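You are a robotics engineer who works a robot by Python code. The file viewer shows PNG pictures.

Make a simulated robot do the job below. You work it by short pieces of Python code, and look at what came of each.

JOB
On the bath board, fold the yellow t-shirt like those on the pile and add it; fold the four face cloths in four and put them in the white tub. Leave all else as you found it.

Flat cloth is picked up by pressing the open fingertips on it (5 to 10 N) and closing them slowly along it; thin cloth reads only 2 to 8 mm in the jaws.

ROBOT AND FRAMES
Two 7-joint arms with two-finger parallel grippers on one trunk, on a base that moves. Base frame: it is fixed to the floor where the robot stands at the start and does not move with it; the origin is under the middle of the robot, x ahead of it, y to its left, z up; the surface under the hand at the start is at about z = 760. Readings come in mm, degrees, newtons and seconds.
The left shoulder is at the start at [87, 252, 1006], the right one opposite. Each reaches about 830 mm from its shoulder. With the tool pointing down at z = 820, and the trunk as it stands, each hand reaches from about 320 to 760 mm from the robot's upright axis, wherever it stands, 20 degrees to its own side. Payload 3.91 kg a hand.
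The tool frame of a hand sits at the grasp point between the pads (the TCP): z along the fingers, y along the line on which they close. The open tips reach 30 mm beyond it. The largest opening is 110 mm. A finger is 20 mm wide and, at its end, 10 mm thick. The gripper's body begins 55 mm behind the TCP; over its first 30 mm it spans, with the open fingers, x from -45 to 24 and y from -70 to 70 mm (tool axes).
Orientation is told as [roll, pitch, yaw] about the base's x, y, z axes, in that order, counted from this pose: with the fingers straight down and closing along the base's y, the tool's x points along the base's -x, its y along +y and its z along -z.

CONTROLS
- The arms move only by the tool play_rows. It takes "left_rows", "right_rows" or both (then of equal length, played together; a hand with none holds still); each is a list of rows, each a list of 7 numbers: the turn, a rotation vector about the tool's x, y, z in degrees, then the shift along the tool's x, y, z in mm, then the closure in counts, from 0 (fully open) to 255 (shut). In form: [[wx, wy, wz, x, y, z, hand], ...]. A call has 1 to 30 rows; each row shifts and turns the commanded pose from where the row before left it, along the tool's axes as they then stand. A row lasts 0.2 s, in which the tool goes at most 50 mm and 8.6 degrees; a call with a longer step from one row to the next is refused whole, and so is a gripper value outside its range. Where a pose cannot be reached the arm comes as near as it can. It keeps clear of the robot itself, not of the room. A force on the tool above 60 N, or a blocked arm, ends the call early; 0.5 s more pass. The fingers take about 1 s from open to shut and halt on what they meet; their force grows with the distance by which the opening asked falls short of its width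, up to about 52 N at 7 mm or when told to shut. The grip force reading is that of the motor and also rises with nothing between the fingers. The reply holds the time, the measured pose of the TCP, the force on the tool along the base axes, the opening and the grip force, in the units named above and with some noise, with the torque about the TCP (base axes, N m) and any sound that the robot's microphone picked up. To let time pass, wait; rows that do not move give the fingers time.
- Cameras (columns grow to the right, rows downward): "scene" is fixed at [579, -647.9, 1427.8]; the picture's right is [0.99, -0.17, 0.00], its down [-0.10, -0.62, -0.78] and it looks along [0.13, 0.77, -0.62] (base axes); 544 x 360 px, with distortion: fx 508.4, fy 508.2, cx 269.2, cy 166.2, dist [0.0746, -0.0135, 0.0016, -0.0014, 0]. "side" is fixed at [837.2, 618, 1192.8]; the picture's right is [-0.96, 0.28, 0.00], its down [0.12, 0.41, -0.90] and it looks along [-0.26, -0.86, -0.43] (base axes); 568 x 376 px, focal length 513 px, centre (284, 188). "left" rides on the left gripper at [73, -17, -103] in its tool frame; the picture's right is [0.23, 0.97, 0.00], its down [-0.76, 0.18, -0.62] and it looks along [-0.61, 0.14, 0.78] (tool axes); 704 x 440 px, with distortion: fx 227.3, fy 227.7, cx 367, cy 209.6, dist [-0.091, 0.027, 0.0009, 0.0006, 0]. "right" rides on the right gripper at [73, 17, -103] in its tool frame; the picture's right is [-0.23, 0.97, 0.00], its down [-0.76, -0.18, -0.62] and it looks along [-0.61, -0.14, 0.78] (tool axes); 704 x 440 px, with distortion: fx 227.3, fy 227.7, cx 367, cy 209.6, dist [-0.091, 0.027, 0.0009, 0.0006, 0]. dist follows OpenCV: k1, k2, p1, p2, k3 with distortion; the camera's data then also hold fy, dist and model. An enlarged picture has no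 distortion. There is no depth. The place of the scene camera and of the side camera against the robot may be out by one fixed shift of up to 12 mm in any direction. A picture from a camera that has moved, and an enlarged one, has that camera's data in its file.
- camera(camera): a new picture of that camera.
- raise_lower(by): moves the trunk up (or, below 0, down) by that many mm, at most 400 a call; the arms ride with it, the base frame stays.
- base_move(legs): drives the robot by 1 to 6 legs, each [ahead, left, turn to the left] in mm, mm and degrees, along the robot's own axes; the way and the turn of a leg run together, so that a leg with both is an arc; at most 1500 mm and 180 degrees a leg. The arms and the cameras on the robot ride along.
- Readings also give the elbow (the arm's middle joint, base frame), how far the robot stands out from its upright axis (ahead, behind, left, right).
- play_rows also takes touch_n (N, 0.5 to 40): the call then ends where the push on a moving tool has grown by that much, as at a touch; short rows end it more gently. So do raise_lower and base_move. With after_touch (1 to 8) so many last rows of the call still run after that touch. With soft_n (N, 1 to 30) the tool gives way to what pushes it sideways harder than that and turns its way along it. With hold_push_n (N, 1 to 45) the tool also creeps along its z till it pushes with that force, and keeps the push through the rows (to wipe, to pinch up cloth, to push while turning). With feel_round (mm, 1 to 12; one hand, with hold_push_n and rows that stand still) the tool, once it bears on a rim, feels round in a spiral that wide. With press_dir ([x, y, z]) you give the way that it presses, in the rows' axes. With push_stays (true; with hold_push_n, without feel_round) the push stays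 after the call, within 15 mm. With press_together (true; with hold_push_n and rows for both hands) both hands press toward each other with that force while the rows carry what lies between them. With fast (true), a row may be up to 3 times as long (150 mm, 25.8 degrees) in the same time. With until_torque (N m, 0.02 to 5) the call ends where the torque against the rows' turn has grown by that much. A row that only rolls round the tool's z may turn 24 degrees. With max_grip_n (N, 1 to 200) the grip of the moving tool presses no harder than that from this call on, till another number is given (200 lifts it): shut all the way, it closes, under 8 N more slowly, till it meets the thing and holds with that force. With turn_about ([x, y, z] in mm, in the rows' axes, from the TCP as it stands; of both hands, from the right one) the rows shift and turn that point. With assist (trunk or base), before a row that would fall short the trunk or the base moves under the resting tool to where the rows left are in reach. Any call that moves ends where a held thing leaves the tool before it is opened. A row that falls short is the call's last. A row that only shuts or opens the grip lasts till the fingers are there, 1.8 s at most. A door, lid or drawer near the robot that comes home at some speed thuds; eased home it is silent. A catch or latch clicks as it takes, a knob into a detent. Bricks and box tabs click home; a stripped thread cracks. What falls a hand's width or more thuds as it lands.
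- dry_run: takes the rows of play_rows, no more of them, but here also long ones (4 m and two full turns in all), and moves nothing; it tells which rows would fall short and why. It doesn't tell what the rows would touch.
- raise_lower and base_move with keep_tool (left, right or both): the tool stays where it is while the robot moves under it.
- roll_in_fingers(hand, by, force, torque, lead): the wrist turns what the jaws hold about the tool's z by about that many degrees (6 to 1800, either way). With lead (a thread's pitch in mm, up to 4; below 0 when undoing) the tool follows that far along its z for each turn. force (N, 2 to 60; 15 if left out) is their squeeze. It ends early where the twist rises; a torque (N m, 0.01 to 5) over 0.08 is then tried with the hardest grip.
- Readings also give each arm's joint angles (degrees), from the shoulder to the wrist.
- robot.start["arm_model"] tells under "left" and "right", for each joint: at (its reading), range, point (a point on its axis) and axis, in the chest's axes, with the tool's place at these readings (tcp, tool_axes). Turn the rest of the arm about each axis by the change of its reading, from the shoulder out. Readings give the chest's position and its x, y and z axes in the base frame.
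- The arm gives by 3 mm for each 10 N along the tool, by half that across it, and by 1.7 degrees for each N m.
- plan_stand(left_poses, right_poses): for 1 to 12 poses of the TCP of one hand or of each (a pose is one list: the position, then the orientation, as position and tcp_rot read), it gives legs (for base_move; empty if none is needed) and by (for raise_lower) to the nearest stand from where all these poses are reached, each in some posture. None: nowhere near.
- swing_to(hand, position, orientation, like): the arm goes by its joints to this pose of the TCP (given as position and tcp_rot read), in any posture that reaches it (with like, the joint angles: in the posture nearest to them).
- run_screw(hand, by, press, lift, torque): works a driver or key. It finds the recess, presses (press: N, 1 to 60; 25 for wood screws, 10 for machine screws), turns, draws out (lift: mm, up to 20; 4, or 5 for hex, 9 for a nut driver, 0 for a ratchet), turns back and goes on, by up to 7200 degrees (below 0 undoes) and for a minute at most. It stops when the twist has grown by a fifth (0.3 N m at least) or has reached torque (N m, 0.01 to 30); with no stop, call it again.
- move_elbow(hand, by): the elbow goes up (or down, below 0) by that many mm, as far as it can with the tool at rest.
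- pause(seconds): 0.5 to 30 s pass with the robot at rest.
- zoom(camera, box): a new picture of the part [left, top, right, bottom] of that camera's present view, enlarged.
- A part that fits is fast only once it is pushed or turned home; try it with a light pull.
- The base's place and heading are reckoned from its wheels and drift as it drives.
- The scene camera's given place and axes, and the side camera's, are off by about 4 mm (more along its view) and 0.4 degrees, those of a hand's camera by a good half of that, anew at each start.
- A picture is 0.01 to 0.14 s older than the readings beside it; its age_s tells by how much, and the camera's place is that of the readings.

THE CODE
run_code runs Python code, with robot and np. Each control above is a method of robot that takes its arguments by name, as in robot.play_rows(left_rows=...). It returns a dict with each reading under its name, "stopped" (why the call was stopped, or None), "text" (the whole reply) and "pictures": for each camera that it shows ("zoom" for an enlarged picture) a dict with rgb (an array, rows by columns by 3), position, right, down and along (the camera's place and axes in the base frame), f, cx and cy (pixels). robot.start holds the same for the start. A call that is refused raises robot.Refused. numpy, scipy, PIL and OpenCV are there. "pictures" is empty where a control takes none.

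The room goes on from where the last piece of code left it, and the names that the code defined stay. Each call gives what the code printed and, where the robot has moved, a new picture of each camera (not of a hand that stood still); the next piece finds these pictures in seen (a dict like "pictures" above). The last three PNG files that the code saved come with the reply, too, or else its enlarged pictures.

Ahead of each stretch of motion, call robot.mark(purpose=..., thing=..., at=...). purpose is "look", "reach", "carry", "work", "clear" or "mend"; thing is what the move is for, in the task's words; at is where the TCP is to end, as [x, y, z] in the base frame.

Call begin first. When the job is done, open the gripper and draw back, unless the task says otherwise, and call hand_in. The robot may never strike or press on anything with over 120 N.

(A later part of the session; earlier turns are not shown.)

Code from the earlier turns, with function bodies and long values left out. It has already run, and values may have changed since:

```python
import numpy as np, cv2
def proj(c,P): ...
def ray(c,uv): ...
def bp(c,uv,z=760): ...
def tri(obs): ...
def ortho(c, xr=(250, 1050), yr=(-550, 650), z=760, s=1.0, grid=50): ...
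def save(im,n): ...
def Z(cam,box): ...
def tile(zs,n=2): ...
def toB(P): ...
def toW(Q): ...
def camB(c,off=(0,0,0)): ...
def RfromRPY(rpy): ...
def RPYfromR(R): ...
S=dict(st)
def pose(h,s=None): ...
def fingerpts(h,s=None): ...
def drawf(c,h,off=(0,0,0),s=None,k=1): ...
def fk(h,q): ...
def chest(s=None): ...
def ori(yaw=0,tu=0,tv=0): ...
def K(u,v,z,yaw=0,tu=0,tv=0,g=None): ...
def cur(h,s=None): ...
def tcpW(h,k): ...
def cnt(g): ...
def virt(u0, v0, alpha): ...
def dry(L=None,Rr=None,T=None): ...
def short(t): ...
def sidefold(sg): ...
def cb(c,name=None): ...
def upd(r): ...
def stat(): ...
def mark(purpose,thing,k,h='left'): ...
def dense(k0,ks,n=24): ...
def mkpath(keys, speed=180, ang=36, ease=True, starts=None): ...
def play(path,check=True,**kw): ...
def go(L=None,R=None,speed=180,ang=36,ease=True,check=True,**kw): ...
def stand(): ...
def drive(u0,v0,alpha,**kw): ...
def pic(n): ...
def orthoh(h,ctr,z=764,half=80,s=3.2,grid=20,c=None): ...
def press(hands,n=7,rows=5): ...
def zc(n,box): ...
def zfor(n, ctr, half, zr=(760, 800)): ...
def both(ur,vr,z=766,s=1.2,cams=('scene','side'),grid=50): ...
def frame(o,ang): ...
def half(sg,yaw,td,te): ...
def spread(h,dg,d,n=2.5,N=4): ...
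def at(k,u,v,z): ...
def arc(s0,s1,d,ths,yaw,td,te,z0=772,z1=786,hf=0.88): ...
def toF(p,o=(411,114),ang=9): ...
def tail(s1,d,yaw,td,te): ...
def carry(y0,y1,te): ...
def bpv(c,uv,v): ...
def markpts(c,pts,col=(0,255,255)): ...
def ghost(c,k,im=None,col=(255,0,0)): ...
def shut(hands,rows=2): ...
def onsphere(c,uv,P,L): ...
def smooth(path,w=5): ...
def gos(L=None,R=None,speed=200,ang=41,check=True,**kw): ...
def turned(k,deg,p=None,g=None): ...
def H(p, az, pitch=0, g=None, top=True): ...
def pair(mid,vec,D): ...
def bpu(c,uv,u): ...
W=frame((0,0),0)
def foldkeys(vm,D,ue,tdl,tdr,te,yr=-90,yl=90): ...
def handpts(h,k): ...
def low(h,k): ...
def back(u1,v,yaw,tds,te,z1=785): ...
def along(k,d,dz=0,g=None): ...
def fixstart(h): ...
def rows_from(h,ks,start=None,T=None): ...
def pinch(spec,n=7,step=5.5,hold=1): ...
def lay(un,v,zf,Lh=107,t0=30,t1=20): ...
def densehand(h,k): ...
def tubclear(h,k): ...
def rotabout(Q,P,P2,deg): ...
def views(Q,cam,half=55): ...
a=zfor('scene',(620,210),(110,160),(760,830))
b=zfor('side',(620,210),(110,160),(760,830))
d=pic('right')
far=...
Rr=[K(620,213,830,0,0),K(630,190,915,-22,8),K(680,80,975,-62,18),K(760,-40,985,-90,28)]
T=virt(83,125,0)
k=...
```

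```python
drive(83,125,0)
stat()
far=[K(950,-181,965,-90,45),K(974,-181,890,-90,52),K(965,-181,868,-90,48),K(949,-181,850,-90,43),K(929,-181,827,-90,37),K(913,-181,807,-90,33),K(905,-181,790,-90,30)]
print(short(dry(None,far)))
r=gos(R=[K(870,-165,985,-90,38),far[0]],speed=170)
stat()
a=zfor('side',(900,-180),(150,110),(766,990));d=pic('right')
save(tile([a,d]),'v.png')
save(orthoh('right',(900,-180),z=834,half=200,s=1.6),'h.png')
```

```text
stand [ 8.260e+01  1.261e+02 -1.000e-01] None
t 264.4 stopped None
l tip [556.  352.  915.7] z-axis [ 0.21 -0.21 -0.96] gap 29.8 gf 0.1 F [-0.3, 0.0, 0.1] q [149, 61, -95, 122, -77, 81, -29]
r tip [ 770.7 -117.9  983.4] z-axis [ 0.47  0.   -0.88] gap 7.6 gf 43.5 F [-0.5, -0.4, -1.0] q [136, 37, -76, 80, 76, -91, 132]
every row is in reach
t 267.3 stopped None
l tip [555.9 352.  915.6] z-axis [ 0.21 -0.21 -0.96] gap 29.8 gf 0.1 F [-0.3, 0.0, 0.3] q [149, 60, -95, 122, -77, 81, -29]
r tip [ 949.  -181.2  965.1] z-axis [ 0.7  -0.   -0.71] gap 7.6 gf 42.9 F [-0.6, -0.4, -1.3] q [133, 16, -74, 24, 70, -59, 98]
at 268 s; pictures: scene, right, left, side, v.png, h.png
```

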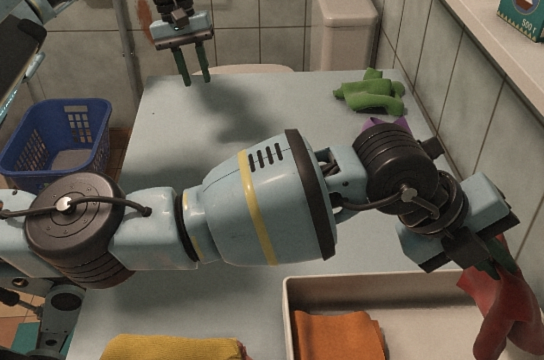

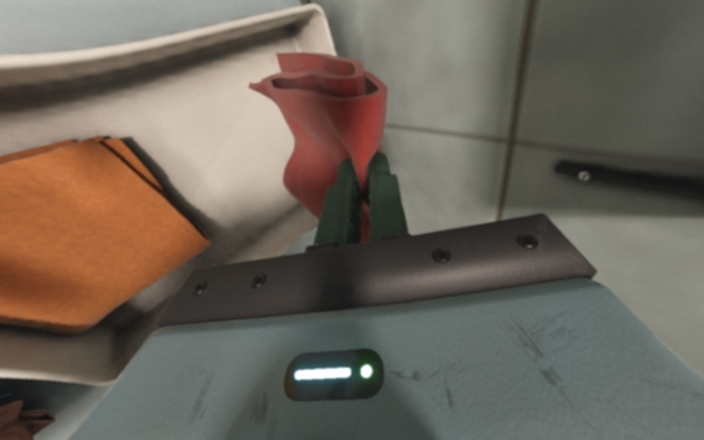

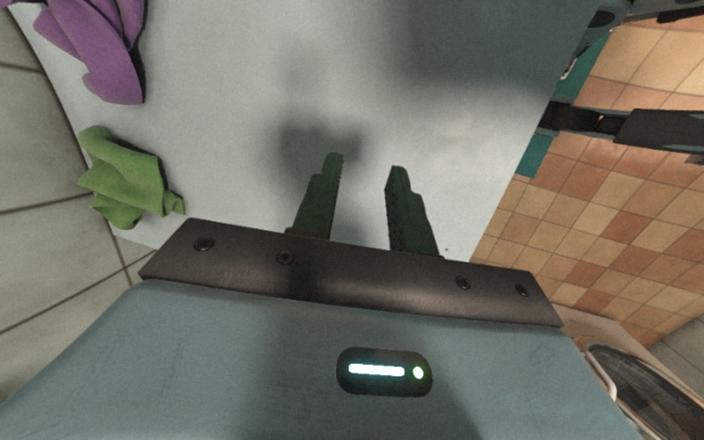

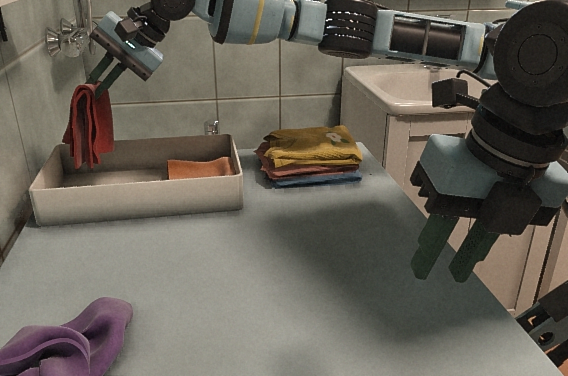

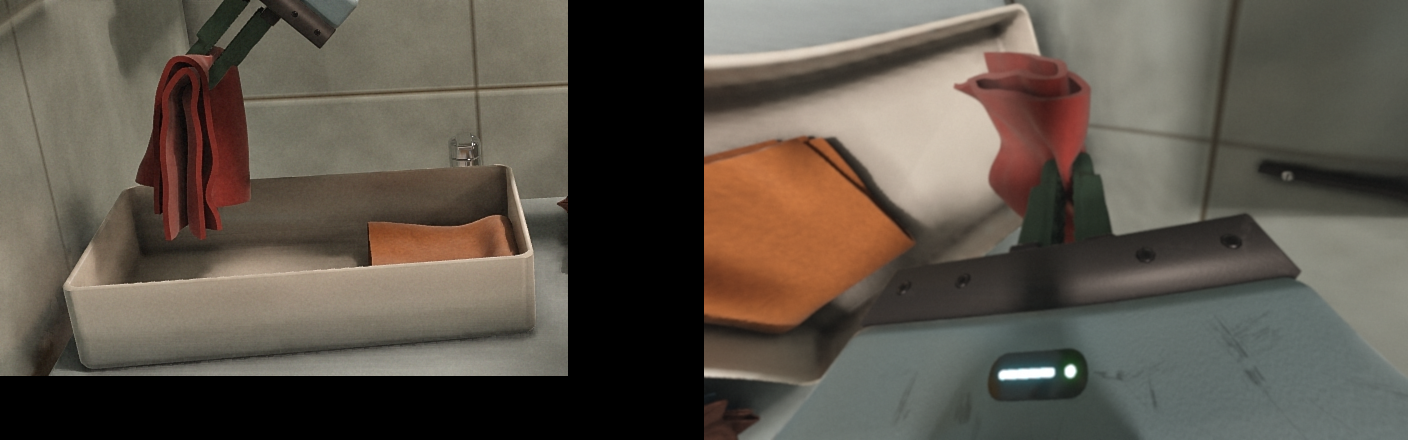

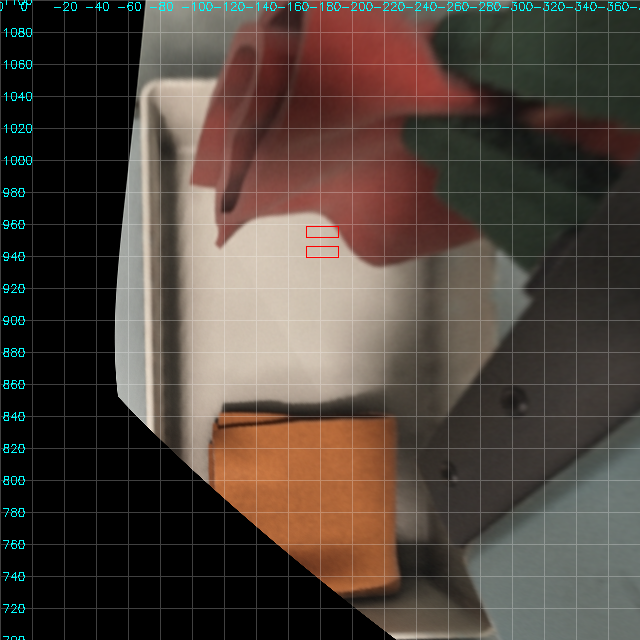

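```python
far=[K(985,-181,905,-90,55),K(990,-181,880,-90,58),K(972,-181,867,-90,53),K(942,-181,856,-90,45),K(916,-181,835,-90,37),K(903,-181,810,-90,32),K(904,-181,790,-90,30)]
print(short(dry(None,far)))
for k in far: print(tubclear('right',{**k,'g':9}),low('right',{**k,'g':9}))
r=go(R=far,speed=90)
stat()
a=zfor('side',(900,-180),(150,110),(766,900));b=zfor('scene',(900,-150),(150,60),(766,850));d=pic('right')
save(tile([a,b,d]),'v.png')
```

```text
every row is in reach
{'finger': 82, 'body': 80, 'cam': 134, 'wrist': 140} {'finger': 893, 'body': 895, 'cam': 970, 'wrist': 967}
{'finger': 62, 'body': 61, 'cam': 104, 'wrist': 109} {'finger': 868, 'body': 864, 'cam': 940, 'wrist': 933}
{'finger': 70, 'body': 59, 'cam': 100, 'wrist': 111} {'finger': 855, 'body': 861, 'cam': 936, 'wrist': 935}
{'finger': 89, 'body': 61, 'cam': 102, 'wrist': 122} {'finger': 846, 'body': 865, 'cam': 938, 'wrist': 948}
{'finger': 89, 'body': 59, 'cam': 93, 'wrist': 123} {'finger': 826, 'body': 860, 'cam': 929, 'wrist': 949}
{'finger': 89, 'body': 55, 'cam': 74, 'wrist': 111} {'finger': 802, 'body': 844, 'cam': 910, 'wrist': 936}
{'finger': 89, 'body': 54, 'cam': 56, 'wrist': 98} {'finger': 783, 'body': 828, 'cam': 892, 'wrist': 921}
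t 272.1 stopped None
l tip [555.7 352.1 915.7] z-axis [ 0.21 -0.21 -0.96] gap 29.8 gf 0.0 F [-0.2, 0.0, 0.3] q [149, 60, -95, 122, -77, 81, -29]
r tip [ 905.5 -181.4  791.1] z-axis [ 0.5   0.   -0.86] gap 7.6 gf 42.8 F [0.0, -0.3, 1.1] q [120, 21, -77, 34, 71, -62, 104]
at 272 s; pictures: scene, right, side, v.png
```

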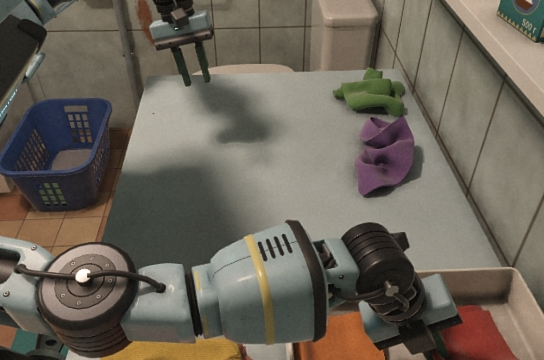

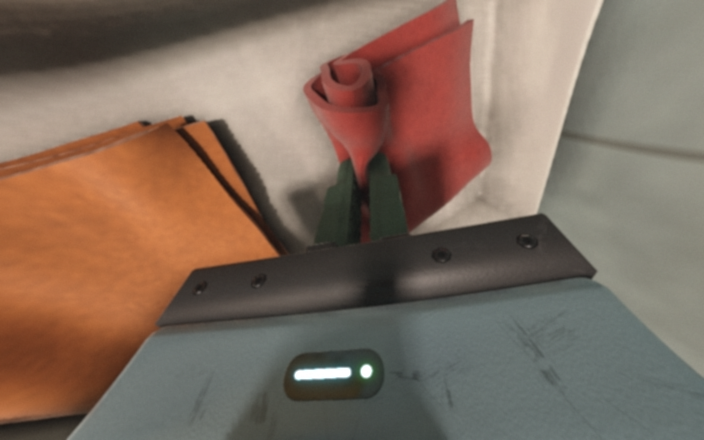

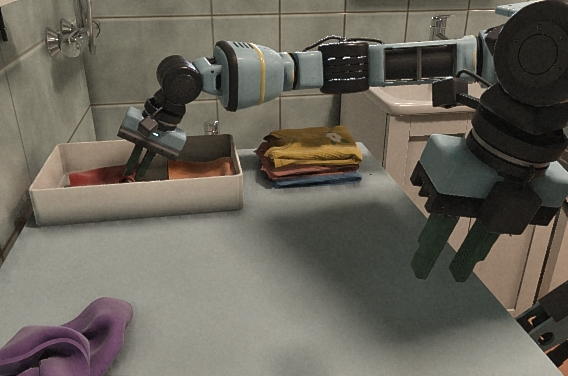

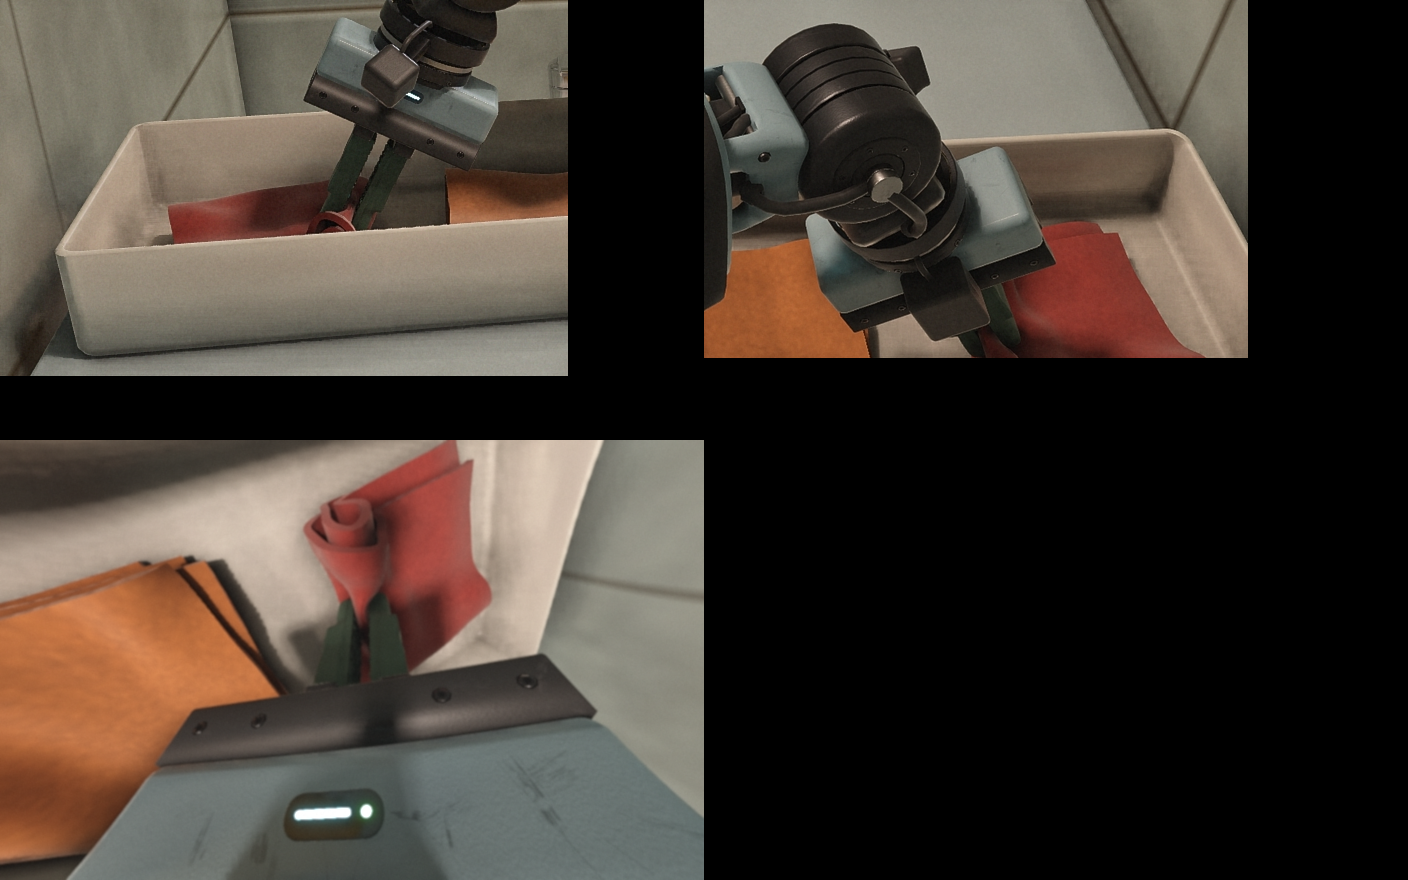

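```python
rel=[K(903,-181,793,-90,29,g=20),K(893,-181,798,-90,26,g=22),K(883,-181,805,-90,23,g=22),K(874,-181,830,-90,23,g=22)]
up=[K(850,-160,900,-90,27,g=26)]
print(short(dry(None,rel+up)))
mark('clear','red face cloth in the tub',up[-1],'right')
go(R=rel,speed=70,ease=True)
go(R=up,speed=160)
stat()
a=zfor('side',(900,-180),(150,110),(766,900));b=zfor('scene',(900,-150),(150,60),(766,850));d=pic('right')
save(tile([a,b,d]),'v.png')
save(orthoh('right',(900,-180),z=782,half=160,s=2),'h.png')
```

```text
every row is in reach
t 274.9 stopped None
l tip [555.8 352.1 915.6] z-axis [ 0.21 -0.21 -0.96] gap 29.8 gf 0.0 F [-0.3, 0.0, 0.2] q [149, 61, -95, 122, -77, 81, -29]
r tip [ 849.9 -160.2  900.3] z-axis [ 0.45  0.   -0.89] gap 24.6 gf 0.1 F [-0.2, -0.5, -0.7] q [128, 30, -77, 57, 72, -79, 117]
at 275 s; pictures: scene, right, side, v.png, h.png
```

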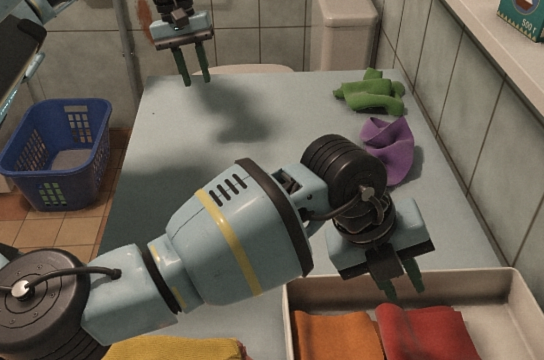

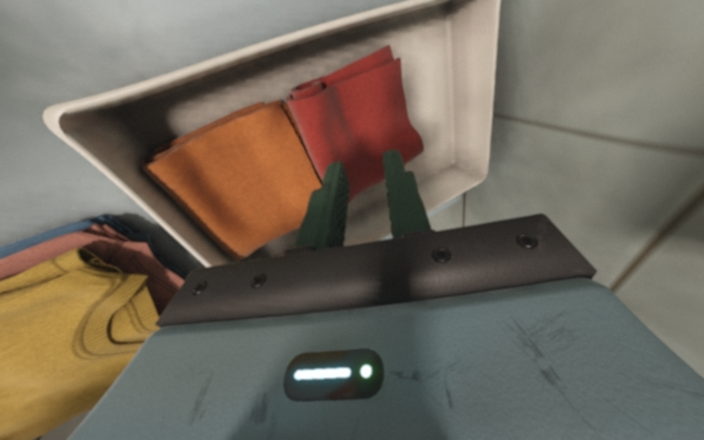

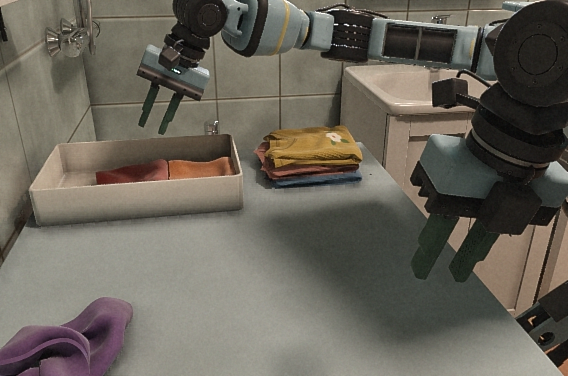

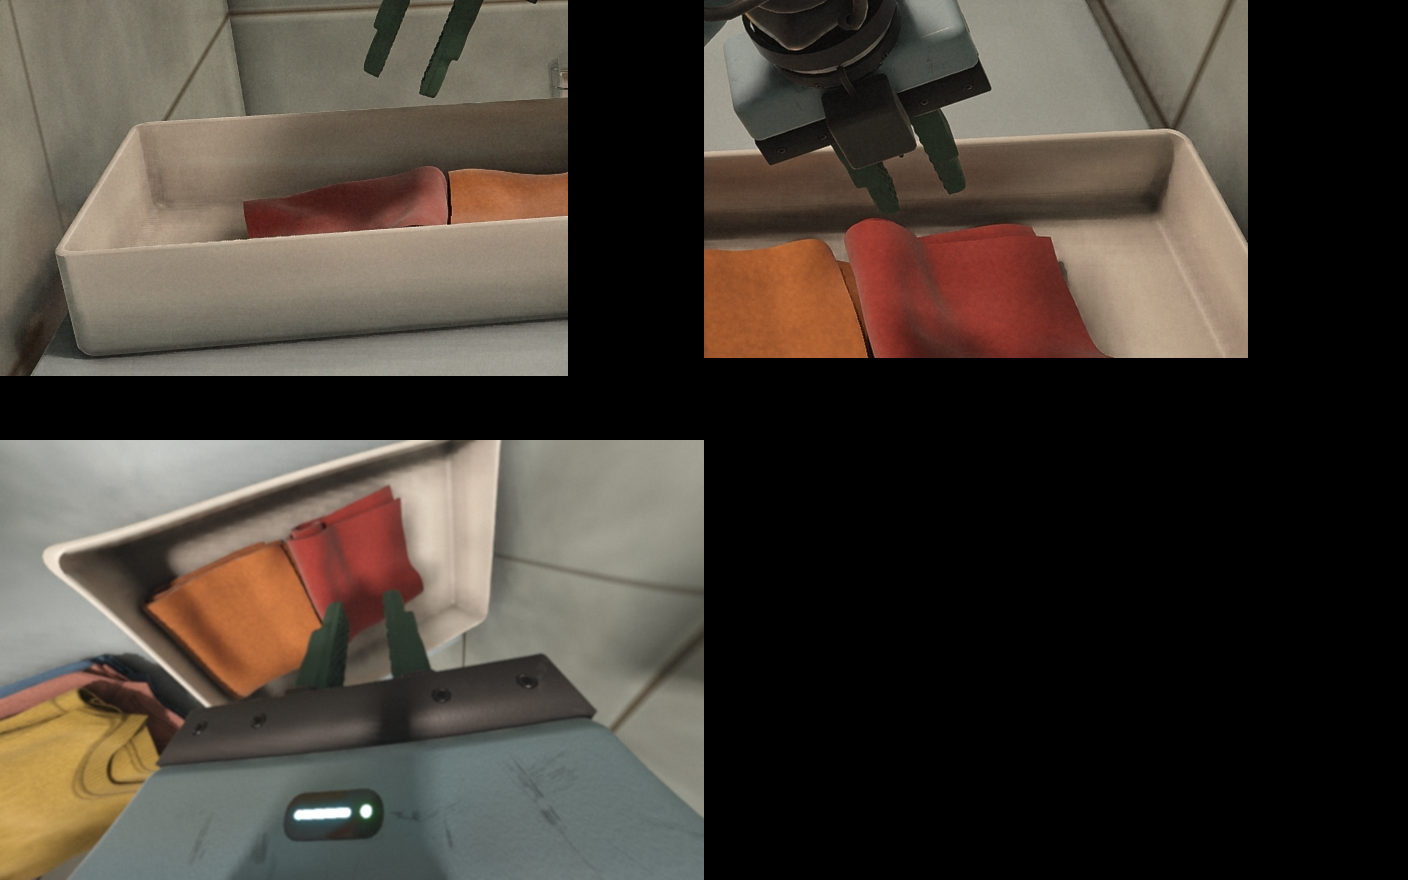

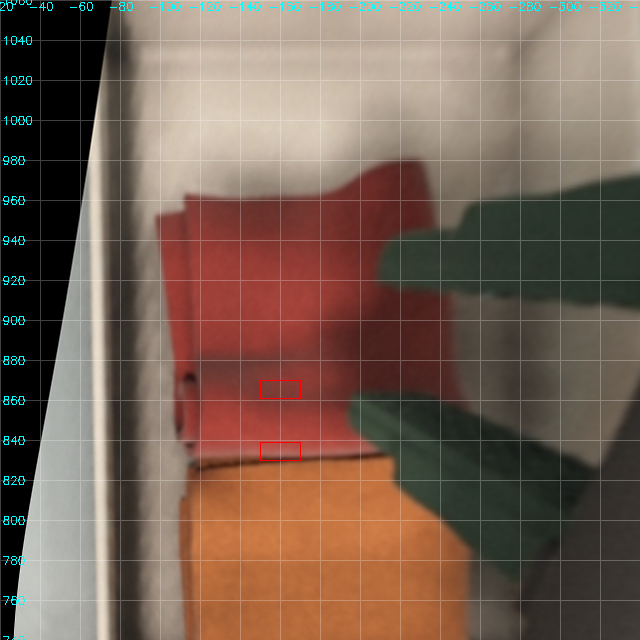

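```python
a=zc('scene',[335,105,440,205]);b=zc('side',[0,285,140,376]);c=camB(Z('left',[10,0,200,120]))
save(tile([a,b,c]),'v.png')
print(a['rgb'].shape,b['rgb'].shape,c['rgb'].shape)
```

```text
(358, 544, 3) (376, 568, 3) (442, 704, 3)
at 275 s; pictures: v.png
```

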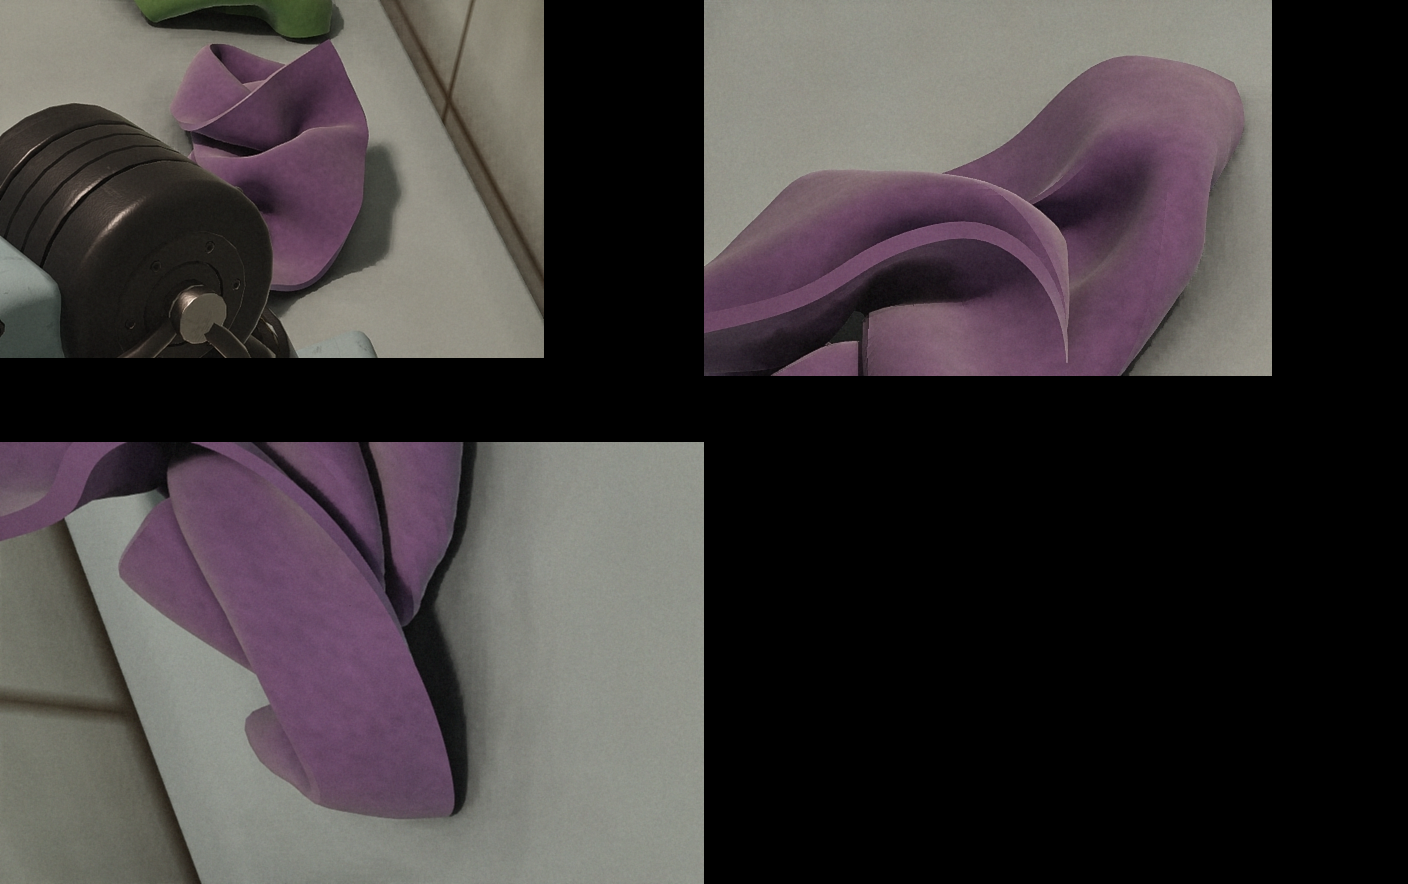

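```python
k=K(785,105,885,-70,32,10,g=34)
mark('reach','corner of the purple face cloth',K(860,140,780,-70,32,10),'right')
Rr=[K(815,-60,925,-84,29,3,g=30),k]
print(short(dry(None,Rr)))
go(R=Rr,speed=220)
stat()
a=zc('scene',[335,105,440,205]);b=zc('side',[0,285,140,376]);c=pic('right')
save(tile([a,b,c]),'v.png')
```

```text
every row is in reach
t 276.8 stopped None
l tip [555.8 352.1 915.7] z-axis [ 0.21 -0.21 -0.96] gap 29.8 gf 0.1 F [-0.2, -0.2, 0.1] q [149, 60, -95, 122, -77, 81, -29]
r tip [784.9 105.8 883.3] z-axis [ 0.53  0.16 -0.83] gap 34.6 gf 0.1 F [-0.3, -0.3, -0.7] q [127, 14, -81, 76, 66, -75, 132]
at 277 s; pictures: scene, right, side, v.png
```

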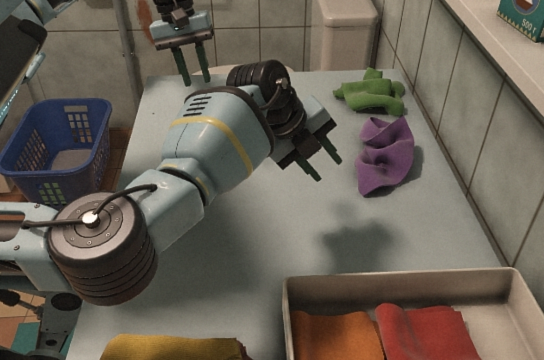

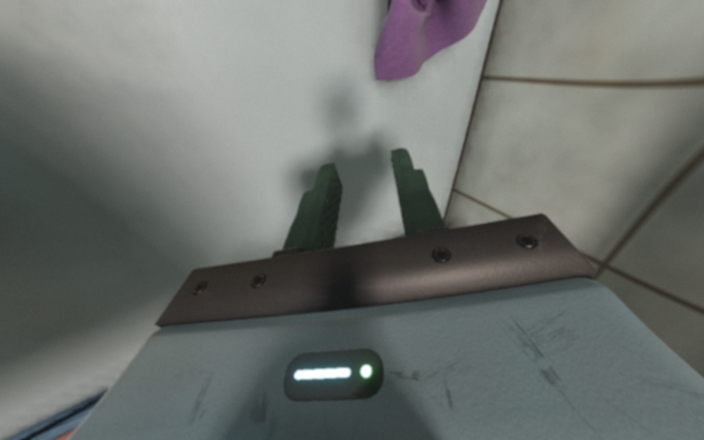

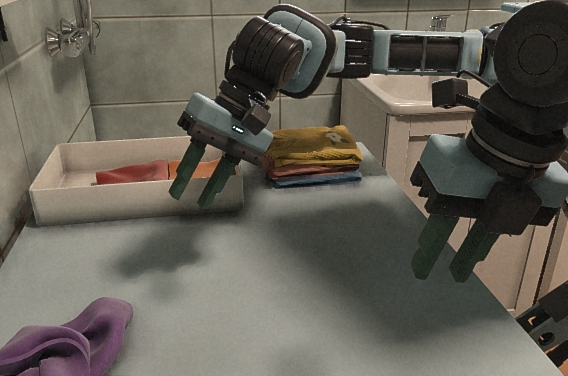

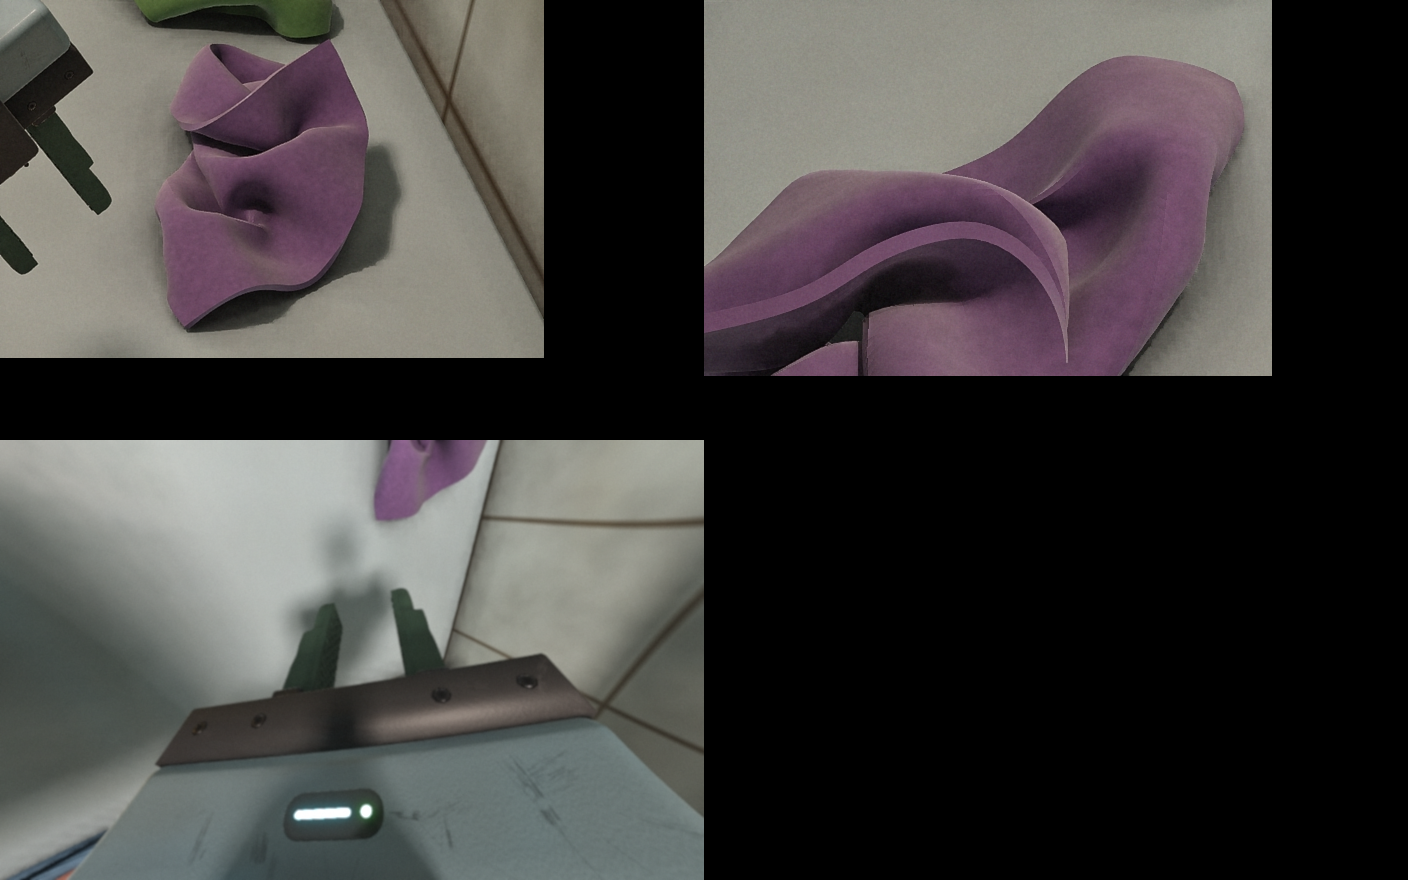

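```python
a=zc('scene',[345,155,405,200]);b=zc('side',[85,288,145,328]);c=camB(Z('right',[340,15,460,90]));d=camB(Z('left',[0,0,90,56]))
save(tile([a,b,c,d]),'v.png')
print([x['rgb'].shape for x in (a,b,c,d)])
```

```text
[(358, 544, 3), (376, 568, 3), (442, 704, 3), (442, 704, 3)]
at 277 s; pictures: v.png
```

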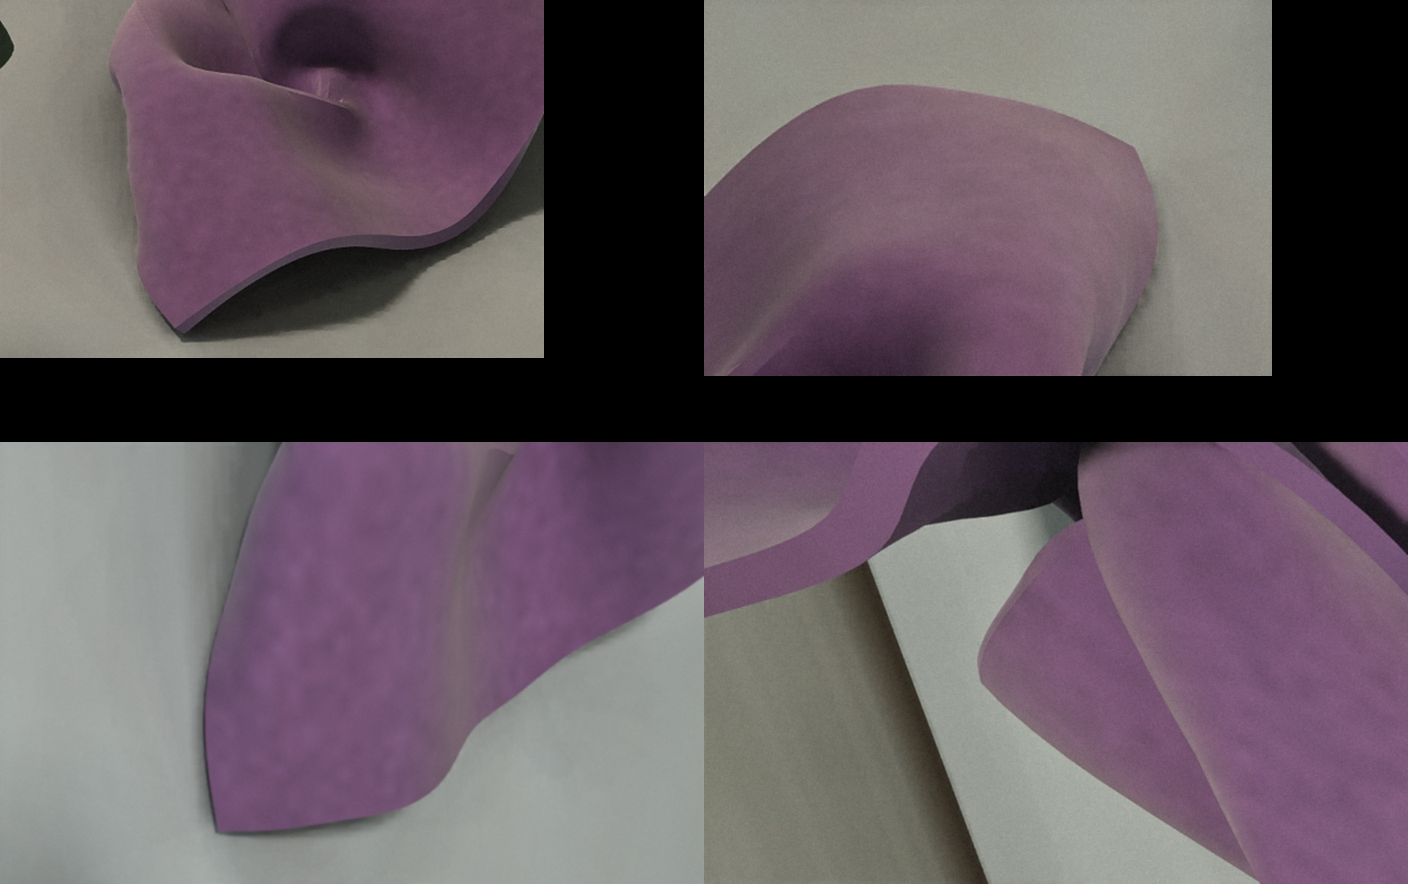

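```python
for nm,(ua,ub,uc) in {'P1':((180,329),(430,147),(216,391)),'crest':((345,238),(186,85),(430,348)),'edge2':((140,275),(454,230),(205,258))}.items():
    P,e=tri([(a,np.array(ua,float)),(b,np.array(ub,float)),(c,np.array(uc,float))]);print(nm,np.round(P,1),np.round(e,1))
    P,e=tri([(a,np.array(ua,float)),(b,np.array(ub,float))]);print('   fixed',np.round(P,1),np.round(e,1), 'right@z',np.round(bp(c,np.array(uc,float),P[2]),1))
# edge by epipolar matching
ea=np.array([(180,329),(220,297),(260,270),(300,248),(345,238),(400,236),(440,230),(480,200),(520,150)],float)
ec=np.array([(216,391),(270,389),(330,382),(390,370),(430,348),(455,315),(472,287),(520,250),(580,205),(640,172),(700,137)],float)
tt=np.linspace(0,len(ec)-1,200);ecd=np.stack([np.interp(tt,np.arange(len(ec)),ec[:,i]) for i in(0,1)],1)
for uv in ea:
    rs=[tri([(a,uv),(c,q)]) for q in ecd];i=int(np.argmin([r_[1][0] for r_ in rs]));print(uv,np.round(rs[i][0],1),np.round(rs[i][1],1))
sc=zc('scene',[380,105,430,140]);sd=pic('side');
save(tile([sc]),'v.png')
```

```text
P1 [865.9 161.  768. ] [3.4 3.1 3.3]
   fixed [865.8 157.2 767.9] [2.1 2.1] right@z [866.1 164.3 767.9]
crest [900.3 169.6 790. ] [8.1 8.8 6. ]
   fixed [899.5 163.1 788.7] [7.1 7.1] right@z [905.  175.3 788.7]
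edge2 [860.1 182.1 768.8] [4.1 3.3 4.4]
   fixed [860.1 176.9 768.4] [1.5 1.5] right@z [860.5 186.6 768.4]
[180. 329.] [870.  164.3 762. ] [0.2 0.2]
[220. 297.] [878.9 165.7 770.7] [0.1 0.1]
[260. 270.] [888.5 167.7 777.5] [0.1 0.1]
[300. 248.] [898.1 170.4 781.7] [0.1 0.1]
[345. 238.] [910.5 175.  780.7] [0.1 0.1]
[400. 236.] [927.6 184.7 772.2] [0. 0.]
[440. 230.] [940.3 192.6 766.8] [0. 0.]
[480. 200.] [952.4 201.4 768.9] [0.1 0.1]
[520. 150.] [963.6 211.  776.8] [0. 0.]
at 277 s; pictures: v.png
```

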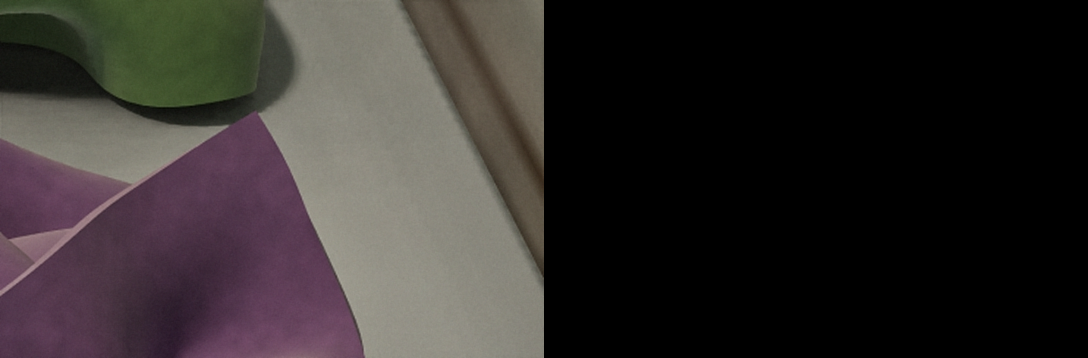

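```python
def camat(h,k):
    c=pic(h) if False else CAMS[h];k0=CAMK[h];M=k['R']@k0['R'].T;d=dict(c)
    for n in('right','down','along'): d[n]=M@c[n]
    d['position']=k['p']+M@(c['position']-k0['p']);return d
CAMS={h:pic(h) for h in('left','right')};CAMK={h:cur(h) for h in('left','right')}
c1=camat('left',W(578.4,330.9,783.8,90,32,-16));c2=camat('left',H((538.8,338.9,1067.6),-90,-68))
P2,e=tri([(sc,np.array([258,113.])),(c1,np.array([39,69.])),(c2,np.array([49,76.]))]);print(np.round(P2,1),np.round(e,1))
for uvs in [(130,187),(35,262),(320,240),(362,355)]:
    print(uvs,[np.round(bpv(sc,np.array(uvs,float),v)) for v in(260,290,320)])
print(np.round(tri([(c1,np.array([75,30.])),(c2,np.array([100,58.]))])[0]))
g=zc('scene',[325,55,415,125]);cl=camB(Z('left',[60,110,200,240]))
save(tile([g,cl]),'v.png')
```

```text
[975.  320.7 844.7] [1.7 2.5 2. ]
(130, 187) [array([930., 260., 867.]), array([941., 290., 846.]), array([951., 320., 826.])]
(35, 262) [array([914., 260., 850.]), array([924., 290., 829.]), array([933., 320., 808.])]
(320, 240) [array([970., 260., 853.]), array([981., 290., 832.]), array([993., 320., 811.])]
(362, 355) [array([983., 260., 825.]), array([995., 290., 803.]), array([1007.,  320.,  781.])]
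[938. 276. 822.]
at 277 s; pictures: v.png
```

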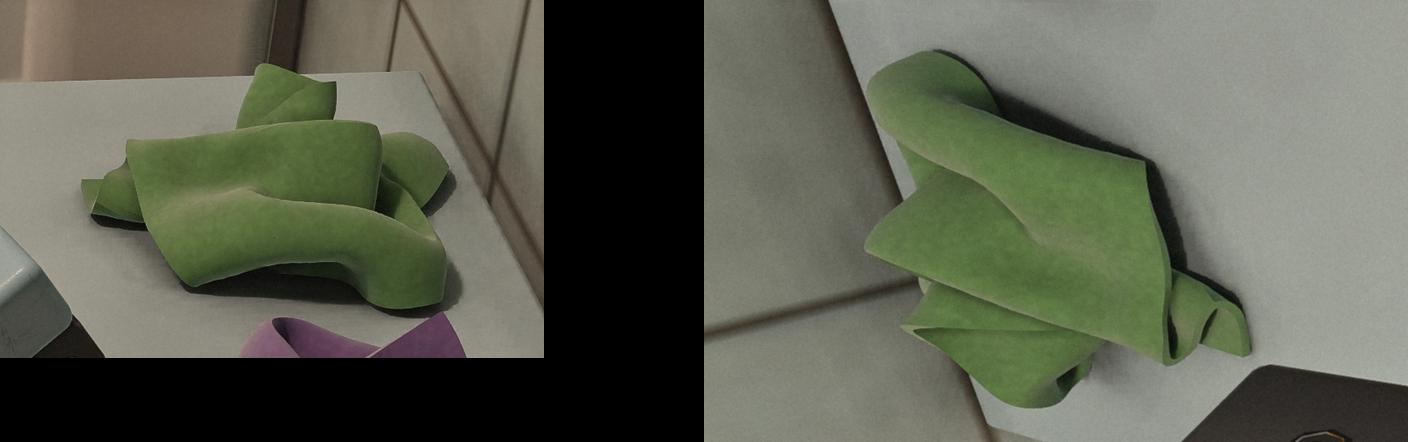

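```python
Fp=frame((866,164),15)
for ts in (36,40,43,46):
    kg=Fp(20,10,770,0,ts,3,g=33)
    print(ts,short(dry(None,[along(kg,-45),kg,{**kg,'p':kg['p']+[-4,16,-3]}])),low('right',kg))
```

```text
36 right hand would fall short: row 2, 3 (row 2: the arm would meet the robot's body; short by 13.0 mm and 0.0 degrees {'finger': 763, 'body': 822, 'cam': 804, 'wrist': 884}
40 right hand would fall short: row 3 (row 3: the arm would meet the robot's body; short by 5.0 mm and 0.0 degrees {'finger': 763, 'body': 817, 'cam': 793, 'wrist': 874}
43 every row is in reach {'finger': 762, 'body': 813, 'cam': 785, 'wrist': 865}
46 every row is in reach {'finger': 762, 'body': 809, 'cam': 776, 'wrist': 857}
at 277 s; pictures: scene, side
```

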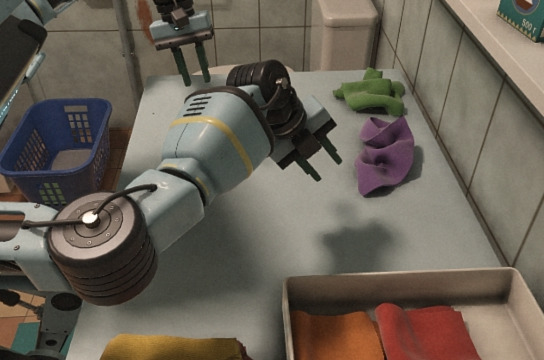

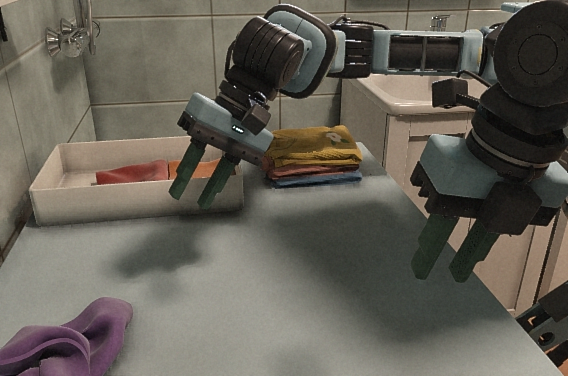

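```python
T=virt(83,230,0)
for ts in (30,33,36):
    kg=Fp(20,10,770,0,ts,3,g=33)
    print(ts,short(dry(None,[along(kg,-45),kg,{**kg,'p':kg['p']+[-4,16,-3]}],T)),low('right',kg))
print(short(dry(None,lay(742,-181,790),T)))
```

```text
30 every row is in reach {'finger': 764, 'body': 828, 'cam': 820, 'wrist': 898}
33 every row is in reach {'finger': 763, 'body': 825, 'cam': 812, 'wrist': 891}
36 every row is in reach {'finger': 763, 'body': 822, 'cam': 804, 'wrist': 884}
every row is in reach
at 277 s; pictures: scene, side
```

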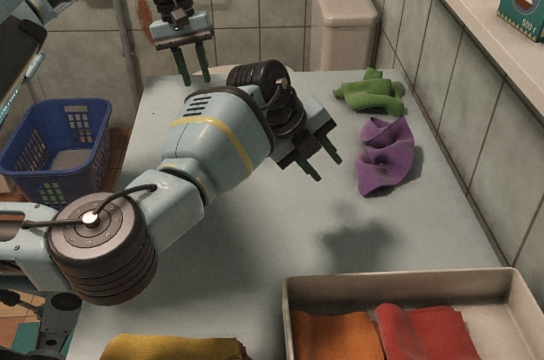

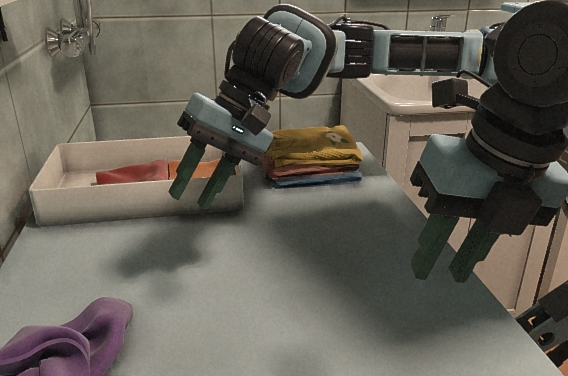

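```python
kg=Fp(19,10,770,0,30,3,g=33)
mark('reach','corner of the purple face cloth',kg,'right')
drive(83,230,0)
pre=along(kg,-45,g=33)
print(short(dry(None,[pre])))
go(R=[pre],speed=200,ang=41)
stat()
a=zc('scene',[335,140,425,200]);b=zc('side',[60,260,180,340]);c=camB(Z('right',[270,60,470,185]))
save(tile([a,b,c]),'v.png')
save(orthoh('right',(880,175),z=768,half=60,s=5,grid=10),'h.png')
```

```text
stand [8.180e+01 2.289e+02 1.000e-01] None
every row is in reach
t 281.6 stopped None
l tip [555.8 456.7 915.5] z-axis [ 0.21 -0.21 -0.96] gap 29.8 gf 0.0 F [-0.4, 0.1, 0.3] q [149, 60, -95, 122, -77, 81, -29]
r tip [860.7 170.8 809.8] z-axis [ 0.47  0.18 -0.86] gap 34.6 gf 0.1 F [-0.6, -0.2, -0.9] q [123, 9, -86, 49, 75, -63, 26]
at 282 s; pictures: scene, right, left, side, v.png, h.png
```

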